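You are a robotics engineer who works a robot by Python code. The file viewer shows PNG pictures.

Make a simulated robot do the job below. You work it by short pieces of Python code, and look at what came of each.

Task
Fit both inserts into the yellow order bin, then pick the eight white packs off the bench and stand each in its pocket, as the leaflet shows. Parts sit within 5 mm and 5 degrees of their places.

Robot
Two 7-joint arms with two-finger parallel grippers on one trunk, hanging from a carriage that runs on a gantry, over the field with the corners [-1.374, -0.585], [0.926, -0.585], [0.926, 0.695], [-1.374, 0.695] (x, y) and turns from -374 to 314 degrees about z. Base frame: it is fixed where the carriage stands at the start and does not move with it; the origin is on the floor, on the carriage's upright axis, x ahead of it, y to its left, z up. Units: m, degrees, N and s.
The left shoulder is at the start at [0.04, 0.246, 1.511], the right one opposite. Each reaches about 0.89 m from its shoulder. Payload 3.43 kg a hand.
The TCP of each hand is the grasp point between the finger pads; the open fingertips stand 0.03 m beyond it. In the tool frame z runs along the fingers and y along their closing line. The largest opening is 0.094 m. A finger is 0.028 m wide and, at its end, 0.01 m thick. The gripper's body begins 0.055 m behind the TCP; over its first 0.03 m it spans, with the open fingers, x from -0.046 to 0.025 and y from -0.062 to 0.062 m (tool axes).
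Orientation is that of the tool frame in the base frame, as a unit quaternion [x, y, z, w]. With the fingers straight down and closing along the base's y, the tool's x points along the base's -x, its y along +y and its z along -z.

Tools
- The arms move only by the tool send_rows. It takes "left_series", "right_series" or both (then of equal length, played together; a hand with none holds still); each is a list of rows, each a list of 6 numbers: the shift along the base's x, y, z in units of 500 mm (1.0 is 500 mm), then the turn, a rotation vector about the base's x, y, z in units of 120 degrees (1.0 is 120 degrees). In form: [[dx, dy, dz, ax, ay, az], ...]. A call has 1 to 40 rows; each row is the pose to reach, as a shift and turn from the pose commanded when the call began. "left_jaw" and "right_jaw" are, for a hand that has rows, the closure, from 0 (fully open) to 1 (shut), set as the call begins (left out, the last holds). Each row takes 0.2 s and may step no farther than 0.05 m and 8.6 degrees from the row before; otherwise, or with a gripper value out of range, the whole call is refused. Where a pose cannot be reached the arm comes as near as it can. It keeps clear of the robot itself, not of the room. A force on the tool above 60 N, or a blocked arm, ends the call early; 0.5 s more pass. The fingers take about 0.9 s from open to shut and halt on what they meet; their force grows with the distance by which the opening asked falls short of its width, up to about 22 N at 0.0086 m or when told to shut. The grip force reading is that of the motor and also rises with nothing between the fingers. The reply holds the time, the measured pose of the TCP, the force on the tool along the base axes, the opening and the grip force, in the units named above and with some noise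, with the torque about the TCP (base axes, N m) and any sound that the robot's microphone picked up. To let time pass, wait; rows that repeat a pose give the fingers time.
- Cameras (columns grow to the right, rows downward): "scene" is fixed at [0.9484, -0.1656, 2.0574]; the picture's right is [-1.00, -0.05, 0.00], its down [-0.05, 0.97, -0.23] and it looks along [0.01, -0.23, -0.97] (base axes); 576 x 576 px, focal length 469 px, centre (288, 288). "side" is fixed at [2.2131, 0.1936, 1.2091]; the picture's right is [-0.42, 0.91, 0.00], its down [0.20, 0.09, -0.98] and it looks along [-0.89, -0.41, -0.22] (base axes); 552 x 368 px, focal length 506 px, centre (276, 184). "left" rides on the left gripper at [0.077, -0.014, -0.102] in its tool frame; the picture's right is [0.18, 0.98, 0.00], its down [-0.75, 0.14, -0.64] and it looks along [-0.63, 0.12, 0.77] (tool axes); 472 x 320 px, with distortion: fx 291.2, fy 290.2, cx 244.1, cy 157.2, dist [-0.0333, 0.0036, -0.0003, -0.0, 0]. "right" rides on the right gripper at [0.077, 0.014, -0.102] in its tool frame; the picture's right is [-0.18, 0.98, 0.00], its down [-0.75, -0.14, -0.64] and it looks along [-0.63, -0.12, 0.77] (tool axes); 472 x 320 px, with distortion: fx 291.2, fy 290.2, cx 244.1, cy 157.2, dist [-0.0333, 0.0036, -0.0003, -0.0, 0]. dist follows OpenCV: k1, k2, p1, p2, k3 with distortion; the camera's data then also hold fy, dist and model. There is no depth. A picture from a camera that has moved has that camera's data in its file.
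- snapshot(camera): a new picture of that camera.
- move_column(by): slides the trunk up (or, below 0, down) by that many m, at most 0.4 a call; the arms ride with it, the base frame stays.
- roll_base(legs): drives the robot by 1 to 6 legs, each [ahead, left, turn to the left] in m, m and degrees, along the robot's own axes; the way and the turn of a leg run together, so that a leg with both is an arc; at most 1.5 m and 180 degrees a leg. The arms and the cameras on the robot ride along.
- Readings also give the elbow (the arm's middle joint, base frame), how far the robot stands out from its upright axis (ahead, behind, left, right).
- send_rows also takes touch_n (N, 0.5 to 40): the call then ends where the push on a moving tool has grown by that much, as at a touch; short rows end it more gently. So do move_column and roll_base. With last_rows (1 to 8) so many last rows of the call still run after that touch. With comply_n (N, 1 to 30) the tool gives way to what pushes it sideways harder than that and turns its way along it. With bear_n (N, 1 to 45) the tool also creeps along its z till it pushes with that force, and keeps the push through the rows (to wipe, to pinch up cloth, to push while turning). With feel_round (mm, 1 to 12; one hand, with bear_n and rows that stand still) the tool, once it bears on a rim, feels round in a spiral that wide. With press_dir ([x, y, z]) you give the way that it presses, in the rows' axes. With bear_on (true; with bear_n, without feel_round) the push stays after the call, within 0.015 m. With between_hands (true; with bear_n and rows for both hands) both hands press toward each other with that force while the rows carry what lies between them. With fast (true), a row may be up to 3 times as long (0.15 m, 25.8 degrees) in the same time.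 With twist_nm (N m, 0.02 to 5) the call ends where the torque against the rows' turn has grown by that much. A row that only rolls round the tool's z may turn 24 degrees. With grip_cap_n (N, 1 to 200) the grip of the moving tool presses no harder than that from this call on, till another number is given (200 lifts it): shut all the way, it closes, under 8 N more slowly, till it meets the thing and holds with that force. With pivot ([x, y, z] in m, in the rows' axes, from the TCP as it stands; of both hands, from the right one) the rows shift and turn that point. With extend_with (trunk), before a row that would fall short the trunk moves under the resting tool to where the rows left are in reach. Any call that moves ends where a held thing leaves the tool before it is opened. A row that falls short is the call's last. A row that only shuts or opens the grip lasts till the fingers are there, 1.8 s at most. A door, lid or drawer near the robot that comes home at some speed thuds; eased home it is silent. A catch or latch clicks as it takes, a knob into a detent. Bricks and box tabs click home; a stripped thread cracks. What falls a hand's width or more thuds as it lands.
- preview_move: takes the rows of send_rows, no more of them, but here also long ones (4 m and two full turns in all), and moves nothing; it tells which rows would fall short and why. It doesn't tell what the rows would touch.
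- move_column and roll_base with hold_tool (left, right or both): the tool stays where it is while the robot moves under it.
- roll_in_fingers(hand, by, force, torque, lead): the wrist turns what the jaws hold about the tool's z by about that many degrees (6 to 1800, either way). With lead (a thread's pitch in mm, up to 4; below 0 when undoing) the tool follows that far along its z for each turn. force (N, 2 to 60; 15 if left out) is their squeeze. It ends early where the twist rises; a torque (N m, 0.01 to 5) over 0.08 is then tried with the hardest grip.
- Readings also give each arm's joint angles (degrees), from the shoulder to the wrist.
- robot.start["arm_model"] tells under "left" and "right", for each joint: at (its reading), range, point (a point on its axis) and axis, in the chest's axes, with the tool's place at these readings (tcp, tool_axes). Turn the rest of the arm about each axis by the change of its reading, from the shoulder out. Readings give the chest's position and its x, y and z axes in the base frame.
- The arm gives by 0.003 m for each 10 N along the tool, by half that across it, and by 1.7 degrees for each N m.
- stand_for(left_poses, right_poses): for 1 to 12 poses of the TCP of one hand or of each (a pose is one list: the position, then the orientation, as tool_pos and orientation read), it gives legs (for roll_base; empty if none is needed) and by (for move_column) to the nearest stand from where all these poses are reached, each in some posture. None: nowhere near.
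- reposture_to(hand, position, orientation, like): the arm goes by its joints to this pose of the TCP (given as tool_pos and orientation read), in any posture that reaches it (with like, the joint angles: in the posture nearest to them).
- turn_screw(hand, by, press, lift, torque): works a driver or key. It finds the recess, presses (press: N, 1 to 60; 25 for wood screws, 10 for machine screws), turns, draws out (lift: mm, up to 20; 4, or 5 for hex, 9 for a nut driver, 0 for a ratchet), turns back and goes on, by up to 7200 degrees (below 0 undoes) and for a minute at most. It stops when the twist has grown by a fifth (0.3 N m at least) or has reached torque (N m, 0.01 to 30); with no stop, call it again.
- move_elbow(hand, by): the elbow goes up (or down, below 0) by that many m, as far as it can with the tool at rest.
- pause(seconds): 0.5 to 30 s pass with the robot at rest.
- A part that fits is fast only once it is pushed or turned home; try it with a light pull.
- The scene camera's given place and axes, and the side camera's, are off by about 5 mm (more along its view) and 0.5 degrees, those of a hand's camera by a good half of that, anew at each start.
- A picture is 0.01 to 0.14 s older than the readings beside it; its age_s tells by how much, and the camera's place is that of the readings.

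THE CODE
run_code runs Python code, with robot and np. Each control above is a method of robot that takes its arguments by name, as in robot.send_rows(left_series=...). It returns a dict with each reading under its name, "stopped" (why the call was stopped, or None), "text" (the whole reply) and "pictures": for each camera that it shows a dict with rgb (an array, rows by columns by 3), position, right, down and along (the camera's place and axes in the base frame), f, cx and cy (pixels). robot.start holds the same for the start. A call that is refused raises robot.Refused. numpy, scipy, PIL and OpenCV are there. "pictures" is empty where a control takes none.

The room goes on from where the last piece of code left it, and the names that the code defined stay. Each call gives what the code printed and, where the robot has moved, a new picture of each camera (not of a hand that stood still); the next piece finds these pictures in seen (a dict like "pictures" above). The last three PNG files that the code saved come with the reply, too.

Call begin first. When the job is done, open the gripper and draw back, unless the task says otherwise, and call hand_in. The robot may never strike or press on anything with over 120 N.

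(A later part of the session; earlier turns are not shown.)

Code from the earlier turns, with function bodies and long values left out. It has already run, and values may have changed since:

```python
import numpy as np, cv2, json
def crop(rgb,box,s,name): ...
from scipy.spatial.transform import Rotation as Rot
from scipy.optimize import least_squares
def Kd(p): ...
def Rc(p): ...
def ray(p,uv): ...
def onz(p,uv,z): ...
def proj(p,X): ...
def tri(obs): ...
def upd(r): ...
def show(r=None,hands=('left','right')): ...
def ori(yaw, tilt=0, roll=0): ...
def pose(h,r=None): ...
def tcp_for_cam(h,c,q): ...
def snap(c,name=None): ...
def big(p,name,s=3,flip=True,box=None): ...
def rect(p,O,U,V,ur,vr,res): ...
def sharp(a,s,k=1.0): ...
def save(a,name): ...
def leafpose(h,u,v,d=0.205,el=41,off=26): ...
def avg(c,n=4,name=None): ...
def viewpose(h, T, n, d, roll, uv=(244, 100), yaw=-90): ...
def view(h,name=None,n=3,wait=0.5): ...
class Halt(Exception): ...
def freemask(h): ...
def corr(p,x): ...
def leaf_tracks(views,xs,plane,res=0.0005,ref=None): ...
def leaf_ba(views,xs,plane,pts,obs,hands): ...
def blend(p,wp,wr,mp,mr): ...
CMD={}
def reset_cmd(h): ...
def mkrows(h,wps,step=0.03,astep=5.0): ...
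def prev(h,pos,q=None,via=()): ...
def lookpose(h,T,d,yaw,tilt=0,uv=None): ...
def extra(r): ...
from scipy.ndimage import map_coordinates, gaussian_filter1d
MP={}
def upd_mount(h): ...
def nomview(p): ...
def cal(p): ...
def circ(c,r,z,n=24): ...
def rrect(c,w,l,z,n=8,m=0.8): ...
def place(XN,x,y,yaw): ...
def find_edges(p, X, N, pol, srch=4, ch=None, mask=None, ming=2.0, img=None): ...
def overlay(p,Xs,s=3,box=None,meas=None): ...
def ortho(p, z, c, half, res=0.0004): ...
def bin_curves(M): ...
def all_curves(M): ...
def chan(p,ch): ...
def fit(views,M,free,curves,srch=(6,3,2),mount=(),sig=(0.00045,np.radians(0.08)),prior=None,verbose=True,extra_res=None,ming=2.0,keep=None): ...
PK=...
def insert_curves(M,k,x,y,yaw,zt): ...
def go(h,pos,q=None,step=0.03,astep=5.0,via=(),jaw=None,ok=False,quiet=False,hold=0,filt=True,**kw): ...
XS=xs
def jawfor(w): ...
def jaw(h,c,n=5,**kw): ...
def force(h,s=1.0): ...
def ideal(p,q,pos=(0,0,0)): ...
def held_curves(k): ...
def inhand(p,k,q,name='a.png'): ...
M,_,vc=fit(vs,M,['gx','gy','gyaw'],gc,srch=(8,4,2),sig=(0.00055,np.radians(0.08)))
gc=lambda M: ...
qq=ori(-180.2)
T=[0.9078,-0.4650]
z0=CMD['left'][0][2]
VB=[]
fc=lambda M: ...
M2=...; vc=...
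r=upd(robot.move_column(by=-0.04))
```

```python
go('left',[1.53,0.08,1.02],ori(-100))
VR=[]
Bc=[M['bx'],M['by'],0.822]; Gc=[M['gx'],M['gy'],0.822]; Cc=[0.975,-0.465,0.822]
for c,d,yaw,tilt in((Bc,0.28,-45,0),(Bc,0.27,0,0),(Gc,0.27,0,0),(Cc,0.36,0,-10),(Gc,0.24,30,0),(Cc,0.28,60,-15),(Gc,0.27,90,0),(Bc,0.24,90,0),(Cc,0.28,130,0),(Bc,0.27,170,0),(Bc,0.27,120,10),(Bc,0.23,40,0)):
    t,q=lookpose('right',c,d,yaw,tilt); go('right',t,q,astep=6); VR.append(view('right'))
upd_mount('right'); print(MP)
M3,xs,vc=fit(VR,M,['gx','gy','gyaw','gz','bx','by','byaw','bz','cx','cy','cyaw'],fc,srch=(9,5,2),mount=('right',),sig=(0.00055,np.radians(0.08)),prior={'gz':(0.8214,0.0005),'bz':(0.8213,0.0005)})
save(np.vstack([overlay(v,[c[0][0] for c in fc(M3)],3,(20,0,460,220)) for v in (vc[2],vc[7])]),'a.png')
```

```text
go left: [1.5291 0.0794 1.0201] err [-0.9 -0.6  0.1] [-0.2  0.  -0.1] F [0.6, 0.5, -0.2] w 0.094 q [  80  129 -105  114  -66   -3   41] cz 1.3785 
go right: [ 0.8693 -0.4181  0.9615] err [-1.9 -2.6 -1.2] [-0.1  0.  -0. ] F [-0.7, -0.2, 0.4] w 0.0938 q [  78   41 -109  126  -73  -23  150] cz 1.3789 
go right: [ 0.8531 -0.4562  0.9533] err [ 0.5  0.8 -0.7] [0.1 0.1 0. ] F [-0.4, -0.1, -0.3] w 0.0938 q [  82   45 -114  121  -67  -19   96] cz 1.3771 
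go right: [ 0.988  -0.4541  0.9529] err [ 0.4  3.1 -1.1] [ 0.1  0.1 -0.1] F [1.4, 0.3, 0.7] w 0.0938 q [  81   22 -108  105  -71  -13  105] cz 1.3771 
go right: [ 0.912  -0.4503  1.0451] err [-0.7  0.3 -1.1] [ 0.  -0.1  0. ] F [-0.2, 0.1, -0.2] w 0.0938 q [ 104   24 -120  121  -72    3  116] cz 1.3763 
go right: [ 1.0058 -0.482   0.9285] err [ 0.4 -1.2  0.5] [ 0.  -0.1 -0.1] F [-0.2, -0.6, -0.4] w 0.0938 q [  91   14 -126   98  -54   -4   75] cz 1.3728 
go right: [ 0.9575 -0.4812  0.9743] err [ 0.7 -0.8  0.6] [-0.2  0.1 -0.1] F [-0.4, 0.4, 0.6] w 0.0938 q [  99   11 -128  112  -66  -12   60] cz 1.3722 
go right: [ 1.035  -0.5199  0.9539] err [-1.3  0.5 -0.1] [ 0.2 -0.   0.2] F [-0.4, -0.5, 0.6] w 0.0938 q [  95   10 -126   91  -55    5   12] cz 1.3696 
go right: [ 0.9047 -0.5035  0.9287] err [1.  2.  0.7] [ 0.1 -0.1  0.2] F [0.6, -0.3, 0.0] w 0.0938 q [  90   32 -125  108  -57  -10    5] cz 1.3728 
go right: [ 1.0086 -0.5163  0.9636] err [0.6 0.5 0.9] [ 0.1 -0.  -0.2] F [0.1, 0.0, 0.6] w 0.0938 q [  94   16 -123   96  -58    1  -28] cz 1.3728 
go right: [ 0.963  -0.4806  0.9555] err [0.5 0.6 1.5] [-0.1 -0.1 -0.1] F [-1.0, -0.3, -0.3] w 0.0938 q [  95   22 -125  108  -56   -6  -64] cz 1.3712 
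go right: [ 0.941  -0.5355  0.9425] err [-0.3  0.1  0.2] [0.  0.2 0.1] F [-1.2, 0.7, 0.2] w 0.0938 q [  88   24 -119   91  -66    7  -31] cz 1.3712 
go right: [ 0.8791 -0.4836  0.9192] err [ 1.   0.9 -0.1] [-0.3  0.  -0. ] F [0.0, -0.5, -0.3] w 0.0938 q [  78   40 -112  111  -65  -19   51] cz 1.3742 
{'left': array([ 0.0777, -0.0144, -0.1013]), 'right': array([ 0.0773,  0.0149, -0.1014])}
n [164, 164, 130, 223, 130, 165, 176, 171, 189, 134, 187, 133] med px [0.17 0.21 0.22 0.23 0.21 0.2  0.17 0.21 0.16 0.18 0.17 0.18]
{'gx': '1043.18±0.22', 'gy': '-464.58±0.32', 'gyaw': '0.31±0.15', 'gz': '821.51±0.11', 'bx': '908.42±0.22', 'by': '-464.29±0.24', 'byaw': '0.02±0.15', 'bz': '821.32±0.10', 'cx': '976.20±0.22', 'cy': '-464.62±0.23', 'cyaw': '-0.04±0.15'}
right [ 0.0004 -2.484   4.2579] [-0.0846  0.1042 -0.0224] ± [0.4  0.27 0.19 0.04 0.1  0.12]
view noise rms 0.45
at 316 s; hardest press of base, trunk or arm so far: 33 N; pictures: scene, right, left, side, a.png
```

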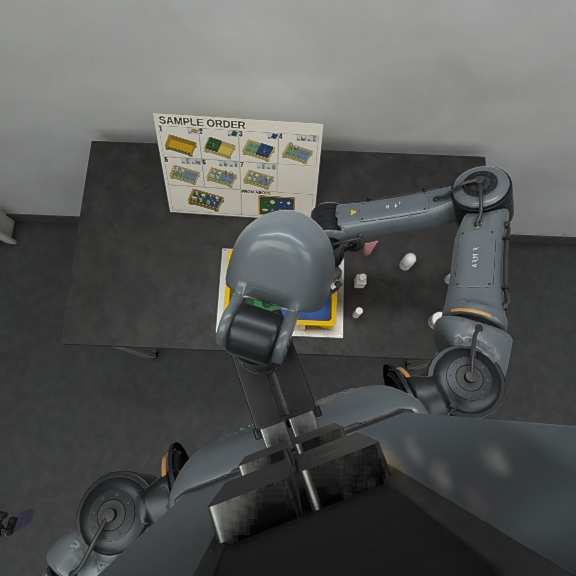

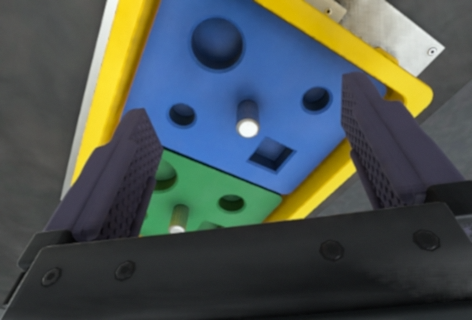

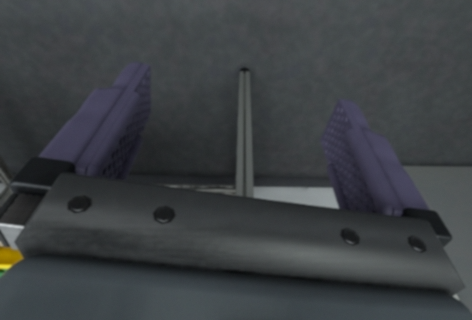

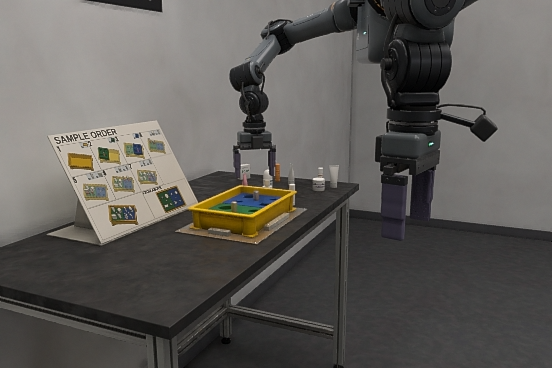

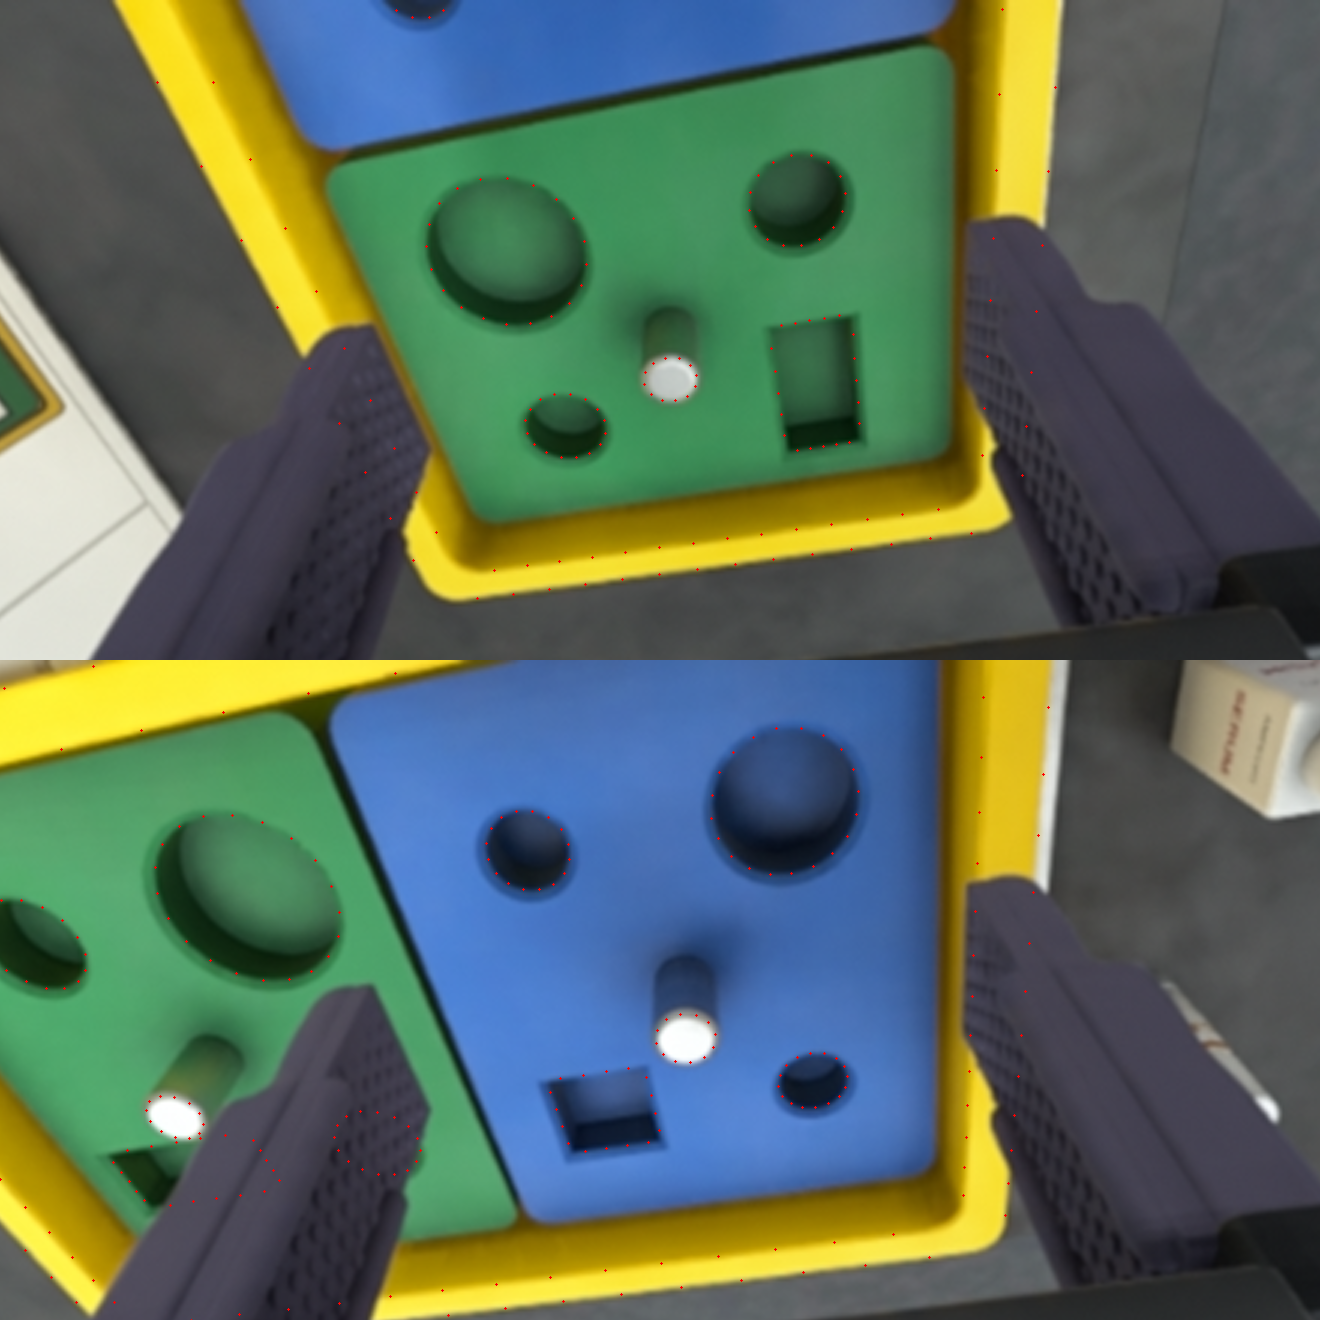

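```python
XS['right']=xs['right']; M=M3
VP=[]
for c,d,yaw,tilt in(([0.74,-0.45,0.80],0.31,30,0),([0.72,-0.47,0.80],0.33,-60,10),([0.53,-0.40,0.80],0.31,-90,0),([0.54,-0.42,0.80],0.33,-150,10),([0.53,-0.56,0.80],0.31,-120,0),([0.52,-0.66,0.80],0.33,-100,12),([0.55,-0.56,0.80],0.33,-20,0),([0.53,-0.40,0.80],0.31,0,0),([0.54,-0.42,0.80],0.33,70,0)):
    t,q=lookpose('right',c,d,yaw,tilt); assert t[2]>0.95
    go('right',t,q,astep=6); VP.append(view('right'))
save(np.vstack([np.hstack([p['rgb'][:240] for p in VP[i:i+3]]) for i in(0,3,6)]),'a.png')
```

```text
go right: [ 0.6712 -0.4783  0.9665] err [ 2.   0.5 -0.2] [-0.2 -0.2  0. ] F [-0.3, 1.2, 0.1] w 0.0938 q [  82   82 -113  126  -65  -19   33] cz 1.3758 
go right: [ 0.6718 -0.3781  0.9662] err [ -0.5 -14.7  -0.2] [ 0.3  1.1 10.2] F [-0.3, 0.9, 0.3] w 0.0938 q [ 103  100 -145  144  -53  -38  103] cz 1.3716 
   >> ['right hand out of reach, approached as far as the arm can: row 15 (row 15: joint 3, 4 at its end (1 is at the shoulder); short by 0.007 m and 5.0 degrees)']
Traceback (most recent call last):
  File "code42", line 6, in <module>
    go('right',t,q,astep=6); VP.append(view('right'))
    ~~^^^^^^^^^^^^^^^^^^^^^
  File "code24", line 17, in go
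    if not ok: raise Halt(r['stopped'] or 'reach')
               ^^^^^^^^^^^^^^^^^^^^^^^^^^^^^^^^^^^
Halt: reach
at 323 s; hardest press of base, trunk or arm so far: 33 N; pictures: scene, right, side
```

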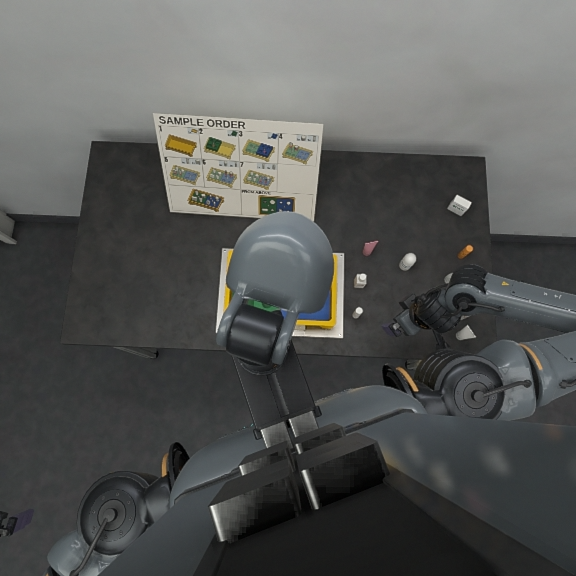

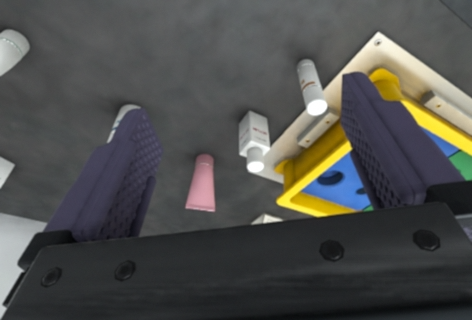

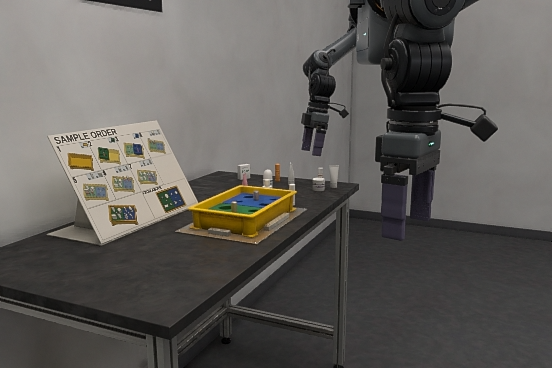

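```python
VP.append(view('right'))
def reach(h,pos,q,via=(),step=0.03,astep=5.0):
    rows,_=mkrows(h,list(via)+[(pos,q)],step,astep)
    if len(rows)>40: rows,_=mkrows(h,list(via)+[(pos,q)],0.045,8)
    t=robot.preview_move(**{h+'_series':rows})['text']
    if 'every row is in reach' not in t: print('  preview:',t[:260]); return False
    return True
def sgo(h,pos,q,via=(),**k):
    if not reach(h,pos,q,via,k.get('step',0.03),k.get('astep',5.0)): raise Halt('preview')
    return go(h,pos,q,via=via,**k)
sgo('right',[0.62,-0.50,0.98],ori(-50))
for c,d,yaw,tilt in(([0.53,-0.42,0.80],0.31,-90,0),([0.53,-0.42,0.80],0.31,-130,0),([0.53,-0.56,0.80],0.31,-120,0),([0.52,-0.66,0.80],0.33,-100,12),([0.55,-0.56,0.80],0.33,-20,0),([0.53,-0.40,0.80],0.31,0,0),([0.54,-0.42,0.80],0.33,70,5),([0.72,-0.47,0.80],0.32,110,0),([0.58,-0.50,0.80],0.34,170,5)):
    t,q=lookpose('right',c,d,yaw,tilt); assert t[2]>0.95
    try: sgo('right',t,q,astep=6); VP.append(view('right'))
    except Halt as e:
        if str(e)!='preview': raise
ims=[p['rgb'][:240] for p in VP]; ims+=[ims[0]*0]*(-len(ims)%3)
save(np.vstack([np.hstack(ims[i:i+3]) for i in range(0,len(ims),3)]),'a.png')
```

```text
go right: [ 0.6191 -0.4998  0.9799] err [-0.9  0.2 -0.1] [ 0.1 -0.  -0.2] F [0.4, 0.7, -0.6] w 0.0938 q [ 102   89 -129  123  -67  -14  103] cz 1.3752 
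go right: [ 0.5387 -0.3438  0.9675] err [-1.7  0.5  0.8] [-0.2 -0.2  0.2] F [-0.5, 0.3, -0.3] w 0.0938 q [  85  123 -123  138  -61  -24  119] cz 1.3684 
go right: [ 0.5865 -0.3686  0.9671] err [-0.1  0.1  0.4] [-0.2  0.1  0.1] F [-0.2, 0.0, -0.1] w 0.0938 q [ 110  119 -138  139  -76  -29  173] cz 1.3682 
go right: [ 0.5785 -0.4988  0.967 ] err [1.6 0.9 0.3] [ 0.3 -0.1 -0.2] F [-0.3, 1.0, 0.6] w 0.0938 q [  98   95 -125  119  -66  -13  164] cz 1.3712 
go right: [ 0.5552 -0.5415  0.963 ] err [2.2 0.5 0.8] [ 0.2  0.2 -0.1] F [-0.6, 0.1, 0.1] w 0.0938 q [  95   98 -124  118  -56  -23  136] cz 1.3712 
go right: [ 0.4734 -0.5187  0.9825] err [-0.3  0.8 -1.5] [-0.1  0.1  0.2] F [-0.5, 0.0, -0.8] w 0.0938 q [  88  104 -111  108  -68   -7   45] cz 1.3693 
go right: [ 0.4559 -0.3879  0.9668] err [1.6 1.7 0.1] [ 0.   0.1 -0.2] F [0.4, 0.1, -0.1] w 0.0938 q [  83  123 -115  123  -61  -13   18] cz 1.3666 
go right: [ 0.4936 -0.511   0.976 ] err [-0.5  0.   0.1] [0.1 0.3 0.1] F [-0.1, 0.4, 0.6] w 0.0938 q [  78  100 -103  108  -69   -2  -41] cz 1.3661 
go right: [ 0.7366 -0.551   0.975 ] err [-0.4 -1.4 -0.4] [ 0.2  0.1 -0. ] F [-0.7, -0.2, -0.4] w 0.0938 q [  82   67 -105  114  -71  -12  -42] cz 1.3709 
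go right: [ 0.6826 -0.531   0.9845] err [-0.5  0.2  0.4] [-0.2 -0.2  0.3] F [0.2, -0.3, 0.5] w 0.0938 q [  84   73 -108  118  -75  -14 -103] cz 1.3739
at 349 s; hardest press of base, trunk or arm so far: 33 N; pictures: scene, right, side, a.png
```

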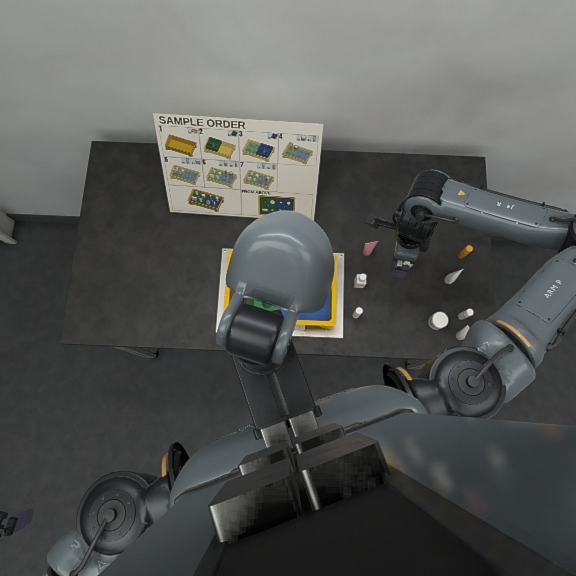

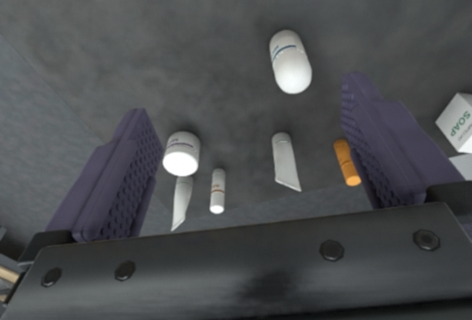

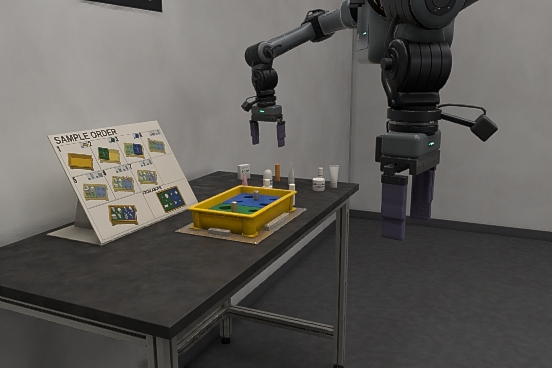

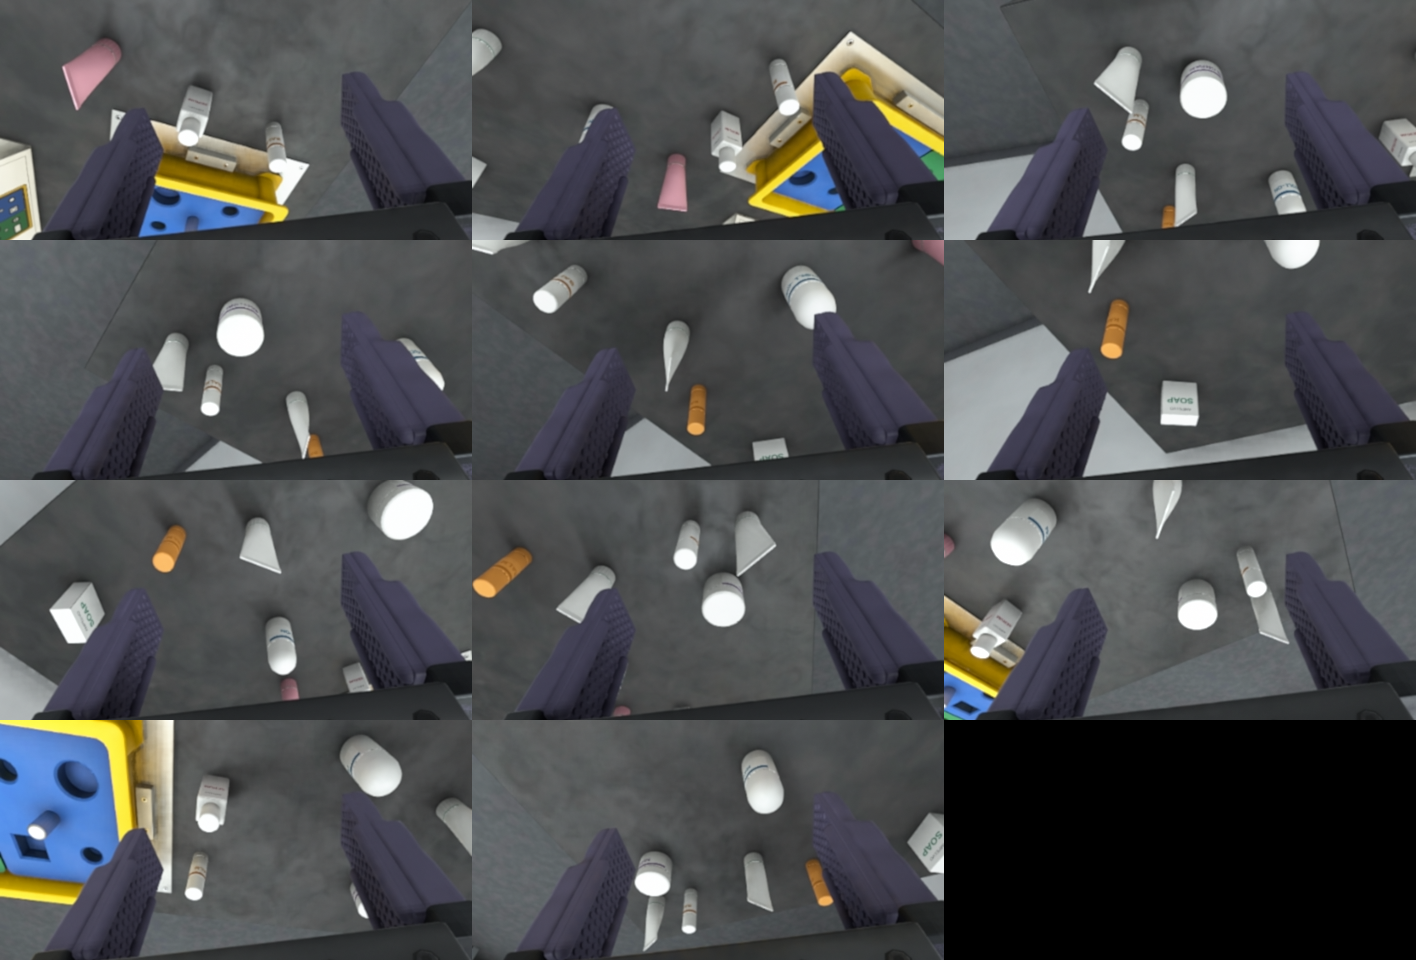

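```python
VPc=[cal(p) for p in VP]
ini={'jar':{2:(259,96),3:(240,91),7:(251,128),8:(253,132)},'sA':{2:(188,139),3:(211,167),7:(213,79),8:(311,108)},'sB':{1:(317,107),9:(195,172),0:(277,162)},
'serum':{0:(187,135),1:(255,165),9:(208,103)},'roll':{6:(284,182),10:(293,80),9:(385,62)},'soap':{5:(235,177),6:(69,136)},
'tA1':{2:(151,82),7:(303,65)},'tA2':{2:(187,113),7:(267,95)},'tB1':{6:(240,80),10:(300,191)},'tB2':{6:(280,92),10:(276,180)},'orange':{5:(167,110),6:(164,82),4:(224,186)},'pink1':{0:(63,68),1:(186,207)},'pink2':{0:(76,108),1:(215,210)}}
I0={}
for k,o in ini.items(): I0[k],e=tri([(VPc[i],uv) for i,uv in o.items()]); print(k,I0[k],np.abs(e).max())
print('plate holes',tri([(VPc[0],(288,168)),(VPc[1],(378,42))]))
```

```text
jar [ 0.5453 -0.3977  0.816 ] 2.3
sA [ 0.474  -0.4168  0.8448] 1.3
sB [ 0.7666 -0.4092  0.845 ] 2.1
serum [ 0.7585 -0.5001  0.8516] 1.3
roll [ 0.6255 -0.5576  0.8488] 1.1
soap [ 0.4699 -0.745   0.8209] 2.9
tA1 [ 0.4686 -0.3473  0.8634] 1.0
tA2 [ 0.4871 -0.3763  0.8651] 1.5
tB1 [ 0.4912 -0.5325  0.8635] 0.2
tB2 [ 0.5177 -0.5108  0.8611] 0.4
orange [ 0.4668 -0.5955  0.8438] 0.9
pink1 [ 0.7204 -0.5994  0.862 ] 0.3
pink2 [ 0.7554 -0.5919  0.8596] 0.5
plate holes (array([ 0.83  , -0.3557,  0.7619]), [array([ 0.8, -2. ]), array([1.9, 2.1])])
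at 349 s; hardest press of base, trunk or arm so far: 33 N; pictures: none, as the robot has not moved
```

```python
from scipy.spatial import ConvexHull
def ring(r,z,n=48,ry=None):
    a=np.arange(n)*2*np.pi/n; return np.c_[r*np.cos(a),(ry or r)*np.sin(a),0*a+z]
def boxv(w,l,z0,z1): return np.array([[sx*w/2,sy*l/2,z] for sx in(-1,1) for sy in(-1,1) for z in(z0,z1)])
def shape(kind,S):
    if kind=='cyl': return [np.vstack([ring(S['r']-0.0006,0),ring(S['r'],0.0008),ring(S['r'],S['h']-0.001),ring(S['r']-0.001,S['h'])])]
    if kind=='roll': return [np.vstack([ring(S['r']-0.001,0),ring(S['r'],0.001)]+[ring(S['r']*np.cos(a)+1e-5,S['h']-S['d']+S['d']*np.sin(a)) for a in np.linspace(0,np.pi/2,9)])]
    if kind=='box': return [boxv(S['w'],S['l'],0,S['h'])]
    if kind=='serum': return [boxv(S['w'],S['w'],0,S['hb']),np.vstack([ring(S['r'],S['hb']+0.004),ring(S['r'],S['h']-0.001),ring(S['r']-0.001,S['h'])])]
    if kind=='tube': return [np.vstack([ring(S['r0'],0),ring(S['r0'],0.012)]),np.vstack([ring(S['r'],0.014),boxv(S['w'],0.0015,S['h']-0.005,S['h'])])]
def solid(kind,S):
    R=(Rot.from_rotvec(np.radians([S.get('t_x',0),S.get('t_y',0),0]))*Rot.from_euler('z',S.get('yaw',0),degrees=True)).as_matrix()
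    return [V@R.T+[S['x'],S['y'],S['z']] for V in shape(kind,S)]
def sil_edges(pc,parts,srch,mask,img,others=(),outmax=150,ming=5,spacing=3.0):
    hulls=[]; 
    for V in list(parts)+list(others):
        if ((V-pc['position'])@pc['along']).min()<0.02: hulls.append(None); continue
        uv=proj(pc,V)
        hulls.append(ConvexHull(uv) if np.abs(uv).max()<1500 else None)
    out=[]
    for pi,hl in enumerate(hulls[:len(parts)]):
        if hl is None: continue
        poly=hl.points[hl.vertices]; seg=np.roll(poly,-1,0)-poly; ln=np.linalg.norm(seg,axis=1); cs=np.r_[0,np.cumsum(ln)]
        ss=np.arange(0,cs[-1],spacing); k=np.searchsorted(cs,ss,'right')-1; t=seg[k]/ln[k,None]; uv=poly[k]+t*(ss-cs[k])[:,None]; n=np.c_[t[:,1],-t[:,0]]
        ok=np.ones(len(uv),bool)
        for d in(-2,2):
            k2=np.searchsorted(cs,(ss+d)%cs[-1],'right')-1; ok&=np.sum(seg[k2]/ln[k2,None]*t,1)>0.9
        for pj,h2 in enumerate(hulls):
            if pj!=pi and h2 is not None: ok&=(uv@h2.equations[:,:2].T+h2.equations[:,2]).max(1)>(1.5 if pj<len(parts) else 4)
        s=np.arange(-srch-1,srch+1.01,0.25); pr=0
        for dt in(-0.7,0,0.7):
            Q=uv[:,None,:]+s[None,:,None]*n[:,None,:]+dt*t[:,None,:]; pr=pr+map_coordinates(img,[Q[...,1],Q[...,0]],order=1,mode='nearest')/3
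        d=-gaussian_filter1d(pr,2,axis=1,order=1,mode='nearest')*4
        kk=d[:,4:-4].argmax(1)+4; i=np.arange(len(uv)); a,b,c=d[i,kk-1],d[i,kk],d[i,kk+1]
        m=uv+(s[kk]+0.125*(a-c)/np.minimum(a-2*b+c,-1e-9))[:,None]*n
        ok&=(b>ming)&(kk>4)&(kk<len(s)-5)
        Q=m+3*n; ok&=map_coordinates(img,[Q[:,1],Q[:,0]],order=1,mode='nearest')<outmax
        for e in(-2,2.5):
            Q=m+e*n; ok&=map_coordinates(mask,[Q[:,1],Q[:,0]],order=0,mode='constant',cval=0)>0
        out.append((pi,m[ok],n[ok]))
    return out
def lin(p): return 255*(np.clip(np.asarray(p['rgb'],float).min(2),0,255)/255)
def silfit(views,kind,S,free,srch=(6,3,2),others=(),prior=None,sig=(0.0004,np.radians(0.05)),verbose=True,**kw):
    S=dict(S); nv=len(views); D=np.zeros((nv,6)); SG=np.r_[[sig[0]]*3,[sig[1]]*3]
    sc=np.array([1.0 if 'yaw' in k or k.startswith('t_') else 0.001 for k in free]); ims=[lin(p) for p in views]
    for sr in srch:
        obs=[sil_edges(corr(p,D[j]),solid(kind,S),sr,p['mask'] if 'mask' in p else freemask(p['cam']),ims[j],others,**kw) for j,p in enumerate(views)]
        act=[j for j in range(nv) if sum(len(o[1]) for o in obs[j])>=6]
        def unpack(z):
            S2=dict(S); S2.update(zip(free,z[:len(free)]*sc)); D2=np.zeros((nv,6)); D2[act]=z[len(free):].reshape(-1,6)*SG; return S2,D2
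        def f(z,det=False):
            S2,D2=unpack(z); parts=solid(kind,S2); R=[]
            for j in act:
                pc=corr(views[j],D2[j]); R.append(np.concatenate([(n@proj(pc,parts[pi]).T).max(1)-np.sum(m*n,1) for pi,m,n in obs[j]]))
            if det: return R
            e=np.concatenate(R)/0.5; e=np.sign(e)*np.sqrt(np.log1p(e*e))
            return np.r_[e,z[len(free):],[(S2[k]-v)/s for k,(v,s) in (prior or {}).items()]]
        s=least_squares(f,np.r_[np.array([S[k] for k in free])/sc,(D[act]/SG).ravel()],max_nfev=30); S,D=unpack(s.x)
    sd=np.sqrt(np.diag(np.linalg.pinv(s.jac.T@s.jac))); R=f(s.x,True)
    if verbose: print({k:f"{S[k]/s_:.2f}±{e:.2f}" for k,s_,e in zip(free,sc,sd)},'views',{j:(len(r),round(float(np.median(np.abs(r))),2)) for j,r in zip(act,R)})
    return S
ZB=0.777
def mk(k,**kw): return dict(x=I0[k][0],y=I0[k][1],z=ZB,h=I0[k][2]-ZB,**kw)
def mkt(a,b,**kw):
    c=(I0[a]+I0[b])/2; d=I0[b]-I0[a]; return dict(x=c[0],y=c[1],z=ZB,h=c[2]-ZB,yaw=np.degrees(np.arctan2(d[1],d[0])),w=0.034,r=0.012,r0=0.0115)
OBJ={'jar':('cyl',mk('jar',r=0.021)),'sA':('cyl',mk('sA',r=0.009)),'sB':('cyl',mk('sB',r=0.009)),'roll':('roll',mk('roll',r=0.016,d=0.014)),
'serum':('serum',mk('serum',w=0.027,hb=0.05,r=0.009,yaw=0)),'soap':('box',dict(x=0.469,y=-0.742,z=ZB,h=0.052,w=0.046,l=0.022,yaw=-24)),
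'tA':('tube',mkt('tA1','tA2')),'tB':('tube',mkt('tB1','tB2')),'orange':('cyl',mk('orange',r=0.009)),'pink':('tube',mkt('pink1','pink2'))}
def oth(k): return [V for k2,(kd,S) in OBJ.items() if k2!=k for V in solid(kd,S)]
for k,(kind,S) in OBJ.items():
    if k in('orange','pink'): continue
    print(k,end=' '); OBJ[k]=(kind,silfit(VPc,kind,S,list(S),others=oth(k)))
def drawsil(p,solids,s=3,box=None):
    a=cv2.resize(np.clip(p['rgb'],0,255).astype(np.uint8),None,fx=s,fy=s,interpolation=cv2.INTER_CUBIC)
    for V in solids:
        if ((V-p['position'])@p['along']).min()<0.02: continue
        uv=proj(p,V)
        if np.abs(uv).max()>1500: continue
        hl=ConvexHull(uv); cv2.polylines(a,[np.round(((uv[hl.vertices]+.5)*s-.5)*16).astype(np.int32)],True,(255,0,0),1,cv2.LINE_AA,4)
    return a[box[1]*s:box[3]*s,box[0]*s:box[2]*s] if box else a
save(np.vstack([drawsil(VPc[i],oth(''),3,(0,20,472,200)) for i in(2,6)]),'a.png'); save(np.vstack([drawsil(VPc[i],oth(''),3,(0,10,472,190)) for i in(9,7)]),'b.png')
```

```text
jar {'x': '544.45±0.21', 'y': '-397.90±0.21', 'z': '781.89±0.43', 'h': '40.28±0.30', 'r': '21.44±0.06'} views {2: (57, 0.13), 3: (57, 0.09), 6: (53, 0.13), 7: (50, 0.1), 8: (50, 0.09), 9: (9, 0.11), 10: (28, 0.16)}
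sA {'x': '473.25±0.24', 'y': '-417.11±0.22', 'z': '779.96±0.49', 'h': '67.64±0.33', 'r': '9.18±0.04'} views {2: (36, 0.11), 3: (40, 0.09), 4: (51, 0.11), 7: (42, 0.13), 8: (26, 0.11), 10: (31, 0.06)}
sB {'x': '767.39±0.37', 'y': '-408.31±0.34', 'z': '786.06±0.79', 'h': '61.88±0.61', 'r': '9.27±0.07'} views {0: (31, 0.15), 1: (36, 0.19), 9: (36, 0.16)}
roll {'x': '628.04±0.19', 'y': '-559.74±0.21', 'z': '780.80±0.42', 'h': '79.36±0.38', 'r': '16.11±0.04', 'd': '20.53±0.75'} views {2: (26, 0.17), 3: (14, 0.16), 4: (47, 0.16), 5: (27, 0.14), 6: (47, 0.12), 8: (66, 0.14), 9: (52, 0.11), 10: (57, 0.12)}
serum {'x': '758.51±0.31', 'y': '-500.39±0.24', 'z': '780.70±0.46', 'h': '73.65±0.39', 'w': '25.64±0.14', 'hb': '50.77±0.45', 'r': '8.99±0.18', 'yaw': '-1.90±0.46'} views {0: (43, 0.14), 1: (35, 0.18), 2: (21, 0.11), 6: (9, 0.16), 8: (44, 0.11), 9: (47, 0.17)}
soap {'x': '473.93±0.36', 'y': '-738.63±0.60', 'z': '778.79±0.65', 'h': '56.09±0.68', 'w': '46.16±0.25', 'l': '21.85±0.43', 'yaw': '-29.31±0.87'} views {1: (10, 0.04), 4: (13, 0.06), 5: (47, 0.07), 6: (39, 0.07), 10: (27, 0.05)}
tA {'x': '478.05±0.25', 'y': '-362.78±0.24', 'z': '782.26±0.66', 'h': '80.01±0.71', 'yaw': '-57.63±0.98', 'w': '36.48±0.45', 'r': '4.83±0.16', 'r0': '12.37±0.10'} views {2: (38, 0.12), 3: (27, 0.19), 4: (10, 0.29), 7: (41, 0.08), 8: (26, 0.19), 10: (16, 0.5)}
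tB {'x': '504.14±0.19', 'y': '-521.43±0.19', 'z': '780.73±0.41', 'h': '81.31±0.39', 'yaw': '37.13±0.30', 'w': '34.76±0.16', 'r': '-10.81±0.00', 'r0': '12.21±0.11'} views {1: (22, 0.13), 2: (27, 0.16), 3: (32, 0.29), 4: (44, 0.66), 5: (31, 0.82), 6: (43, 0.08), 7: (30, 0.15), 8: (30, 0.87), 9: (27, 0.14), 10: (41, 0.09)}
at 349 s; hardest press of base, trunk or arm so far: 33 N; pictures: a.png, b.png
```

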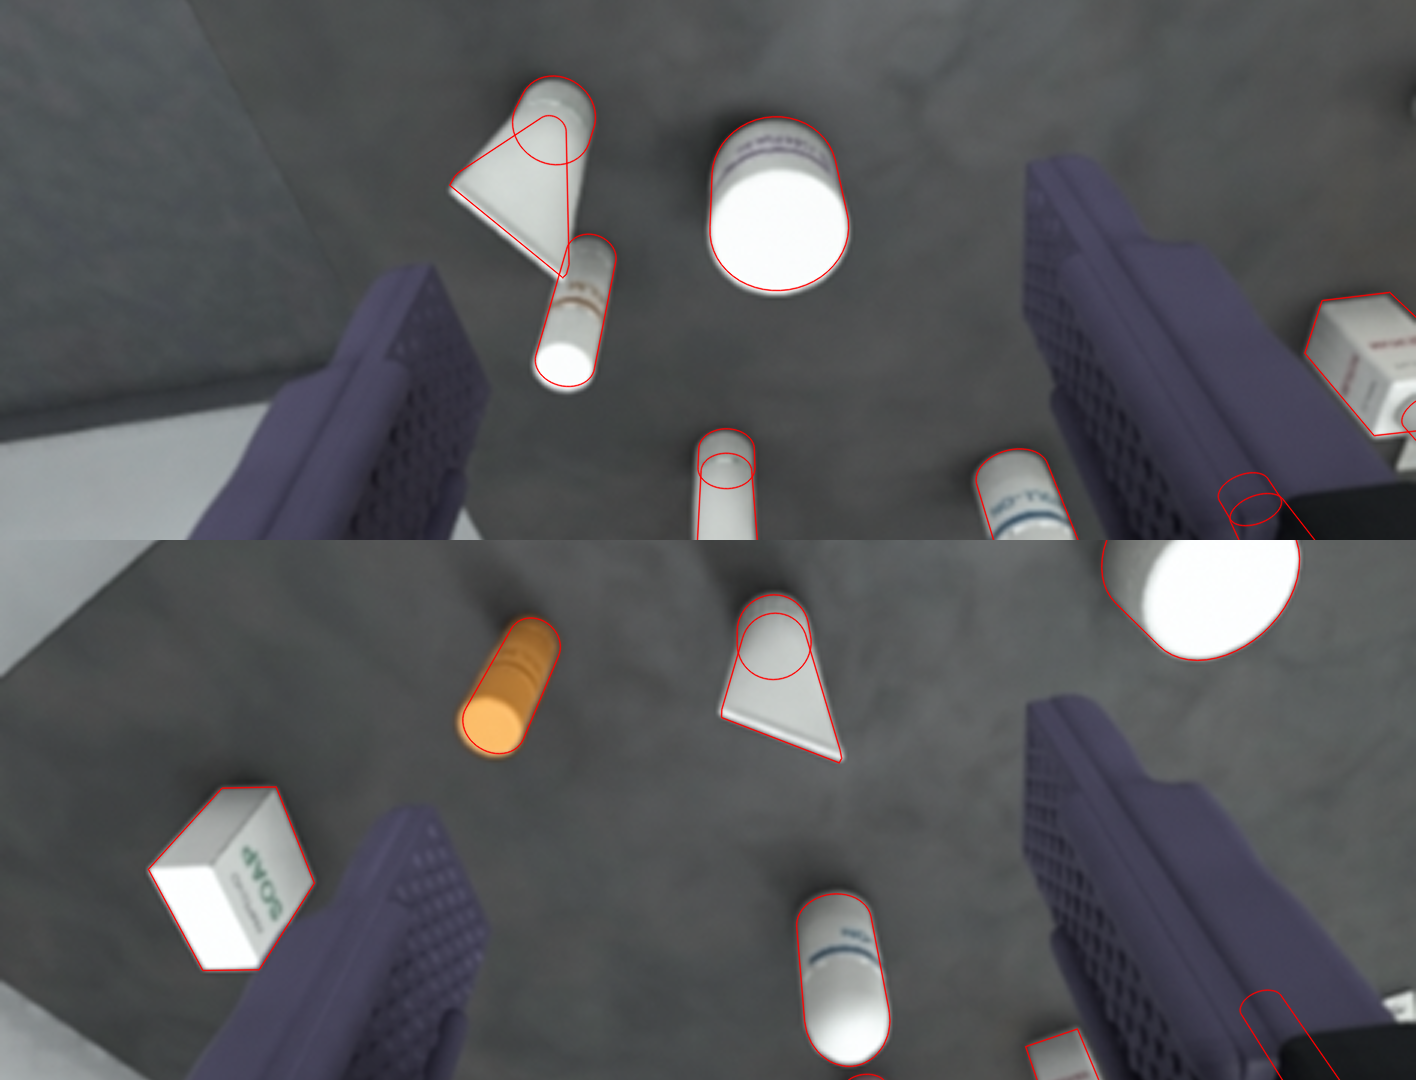

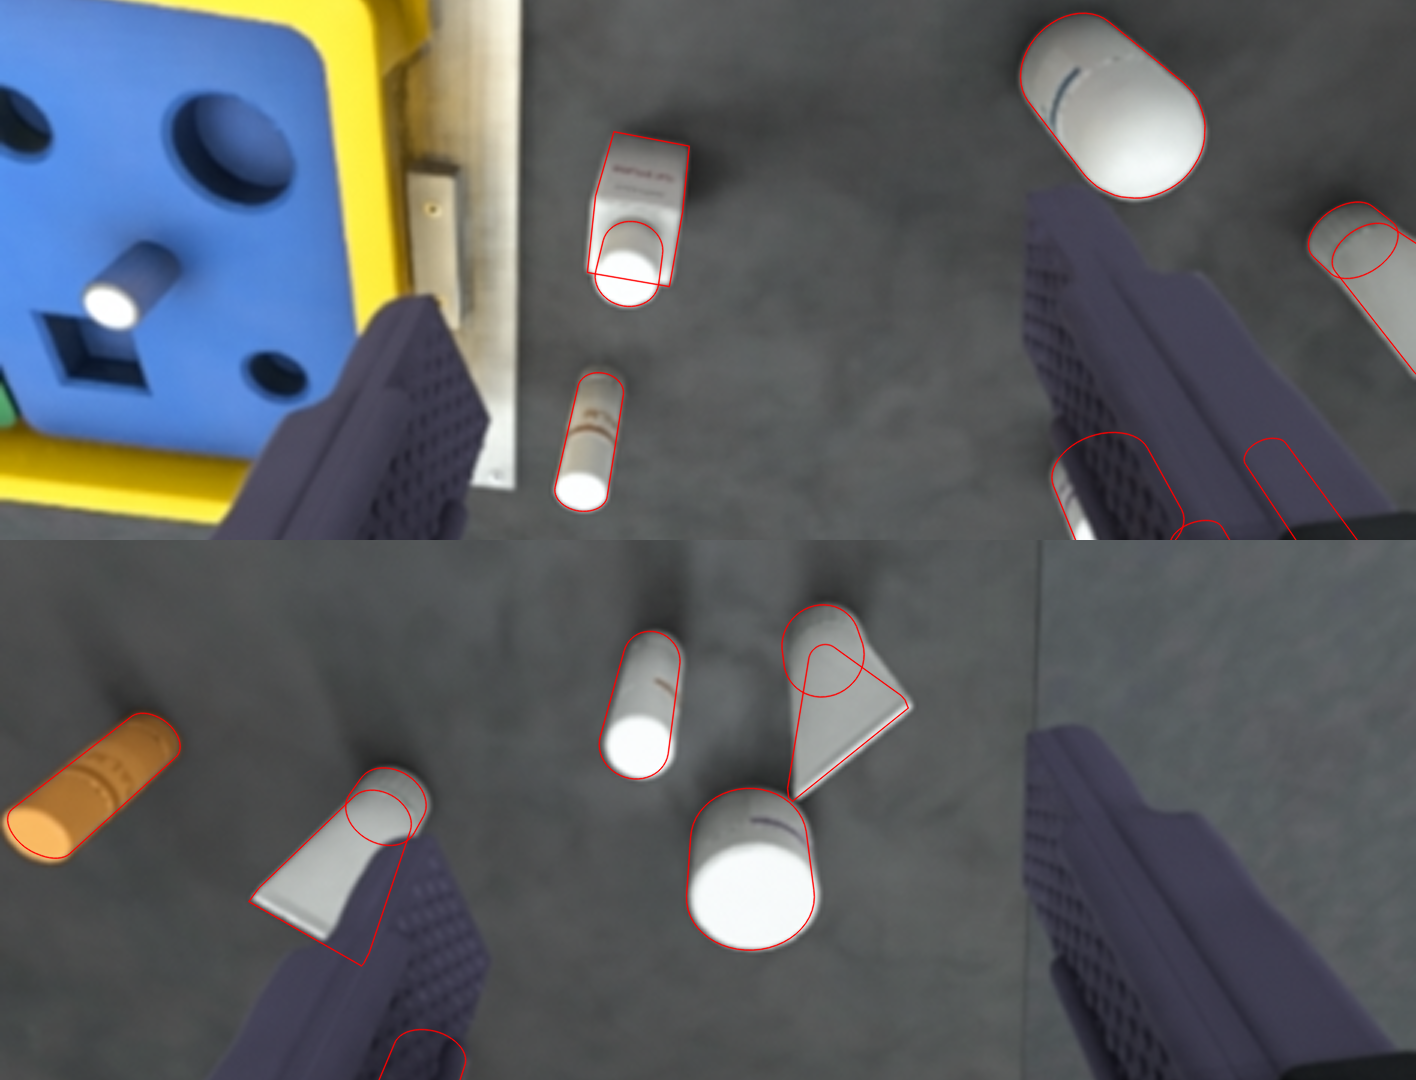

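```python
_shape=shape
def shape(kind,S):
    if kind=='tube':
        z0=0.014; z1=S['h']-0.005; V=[ring(S['r0']-0.0007,0),ring(S['r0'],0.001)]
        for t in np.linspace(0,0.92,8):
            V.append(ring(S['r']+(S['w']/2-S['r'])*t,z0+(z1-z0)*t,32,(S['r']-0.0007)*(1-t**(S['t_p']))+0.0007))
        return [np.vstack(V+[boxv(S['w'],0.0014,z1,S['h'])])]
    return _shape(kind,S)
ZB=0.780
for k in('tA','tB'):
    S=OBJ[k][1]; S.update(r=0.012,r0=0.012,w=0.035,t_p=1.5,z=ZB,h=0.082)
    OBJ[k]=('tube',S)
OBJ['pink'][1].update(r=0.012,r0=0.012,w=0.035,t_p=1.5,z=ZB,h=0.082)
for k in('tB','tA'):
    S=OBJ[k][1]; OBJ[k]=('tube',silfit(VPc,'tube',S,[x for x in S if x!='z'],others=oth(k)))
for k,h in(('jar',0.042),('sA',0.067),('sB',0.067),('roll',0.080),('serum',0.074),('soap',0.055)):
    kind,S=OBJ[k]; S.update(z=ZB,h=h); print(k,end=' '); OBJ[k]=(kind,silfit(VPc,kind,S,[x for x in S if x!='z'],others=oth(k),srch=(3,2)))
def pocket(k):
    i,sx,sy=PK[k]; X,_=place((np.array([[M[k+'_x'],M[k+'_y'],M[i+'z']]]),np.zeros((1,3))),M[i+'x'],M[i+'y'],M[i+'yaw']); return X[0]
RAD={'t1':M['rt'],'t2':M['rt'],'jar':M['rj'],'s1':M['rs'],'s2':M['rs'],'roll':M['rr'],'soap':M['sw']/2,'sq':M['qw']/2}
for k in PK:
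    c=pocket(k); res=[]
    for j in (1,2):
        p=vc[j]; zs=np.arange(0.003,0.03,0.00025); X=np.c_[0*zs+c[0]+RAD[k],0*zs+c[1],c[2]-zs]; uv=proj(p,X)
        if map_coordinates(freemask('right'),[uv[:,1],uv[:,0]],order=0).min()==0: continue
        g=map_coordinates(np.asarray(p['rgb']).max(2),[uv[:,1],uv[:,0]],order=1); res.append(zs[gaussian_filter1d(g,3,order=1).argmax()])
    print(k,c,np.round(res,4))
save(np.vstack([drawsil(VPc[i],oth(''),3,(0,20,472,200)) for i in(2,4)]),'a.png')
```

```text
{'x': '504.25±0.18', 'y': '-521.24±0.19', 'h': '82.40±0.37', 'yaw': '36.89±0.52', 'w': '34.73±0.79', 'r': '12.38±0.08', 'r0': '12.03±0.08', 't_p': '1.35±0.10'} views {1: (25, 0.1), 2: (32, 0.17), 3: (36, 0.2), 4: (52, 0.36), 5: (33, 0.68), 6: (49, 0.16), 7: (32, 0.22), 8: (38, 0.59), 9: (31, 0.17), 10: (46, 0.08)}
code46:7: RuntimeWarning: divide by zero encountered in scalar power
  V.append(ring(S['r']+(S['w']/2-S['r'])*t,z0+(z1-z0)*t,32,(S['r']-0.0007)*(1-t**(S['t_p']))+0.0007))
code45:4: RuntimeWarning: invalid value encountered in multiply
  a=np.arange(n)*2*np.pi/n; return np.c_[r*np.cos(a),(ry or r)*np.sin(a),0*a+z]
code46:7: RuntimeWarning: overflow encountered in scalar power
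  V.append(ring(S['r']+(S['w']/2-S['r'])*t,z0+(z1-z0)*t,32,(S['r']-0.0007)*(1-t**(S['t_p']))+0.0007))
code45:14: RuntimeWarning: invalid value encountered in matmul
  return [V@R.T+[S['x'],S['y'],S['z']] for V in shape(kind,S)]
code2:21: RuntimeWarning: invalid value encountered in matmul
  Xc=(X.reshape(-1,3)-np.array(p['position']))@Rc(p)
{'x': '478.00±0.24', 'y': '-362.80±0.24', 'h': '82.75±1.02', 'yaw': '-57.58±1.82', 'w': '34.44±1.65', 'r': '12.26±0.25', 'r0': '11.78±0.10', 't_p': '1.56±0.39'} views {2: (49, 0.11), 3: (35, 0.17), 4: (15, 0.57), 7: (52, 0.12), 8: (37, 0.16), 10: (27, 0.24)}
jar {'x': '544.51±0.21', 'y': '-397.84±0.21', 'h': '41.05±0.26', 'r': '21.44±0.06'} views {2: (56, 0.13), 3: (57, 0.1), 6: (54, 0.18), 7: (49, 0.11), 8: (50, 0.1), 9: (10, 0.15), 10: (28, 0.13)}
sA {'x': '473.30±0.23', 'y': '-417.13±0.22', 'h': '67.63±0.26', 'r': '9.18±0.04'} views {2: (36, 0.11), 3: (40, 0.09), 4: (51, 0.11), 7: (42, 0.12), 8: (27, 0.11), 10: (31, 0.06)}
sB {'x': '767.52±0.33', 'y': '-408.30±0.35', 'h': '67.71±0.37', 'r': '9.22±0.07'} views {0: (31, 0.15), 1: (42, 0.13), 9: (35, 0.08)}
roll {'x': '628.09±0.19', 'y': '-559.85±0.20', 'h': '79.69±0.34', 'r': '16.11±0.04', 'd': '20.43±0.80'} views {2: (28, 0.2), 3: (15, 0.19), 4: (46, 0.16), 5: (27, 0.15), 6: (49, 0.09), 8: (67, 0.15), 9: (52, 0.1), 10: (57, 0.11)}
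serum {'x': '758.79±0.26', 'y': '-500.42±0.24', 'h': '73.82±0.35', 'w': '25.68±0.13', 'hb': '50.84±0.42', 'r': '9.01±0.18', 'yaw': '-1.52±0.44'} views {0: (44, 0.15), 1: (36, 0.15), 2: (21, 0.13), 6: (9, 0.08), 8: (44, 0.1), 9: (47, 0.15)}
soap {'x': '474.22±0.32', 'y': '-737.83±0.43', 'h': '55.53±0.61', 'w': '45.86±0.22', 'l': '22.00±0.43', 'yaw': '-30.19±0.87'} views {1: (10, 0.04), 4: (14, 0.12), 5: (46, 0.05), 6: (39, 0.12), 10: (28, 0.1)}
t1 [ 1.0744 -0.5054  0.8215] [0.014]
jar [ 1.0124 -0.5057  0.8215] [0.0145 0.0143]
soap [ 1.074  -0.4234  0.8215] [0.0148]
t2 [ 1.012  -0.4237  0.8215] [0.0265 0.014 ]
s1 [ 0.9394 -0.5053  0.8213] [0.0253]
roll [ 0.8774 -0.5053  0.8213] [0.0145]
sq [ 0.9394 -0.4233  0.8213] [0.0145]
s2 [ 0.8774 -0.4233  0.8213] [0.0228]
at 349 s; hardest press of base, trunk or arm so far: 33 N; pictures: a.png
```

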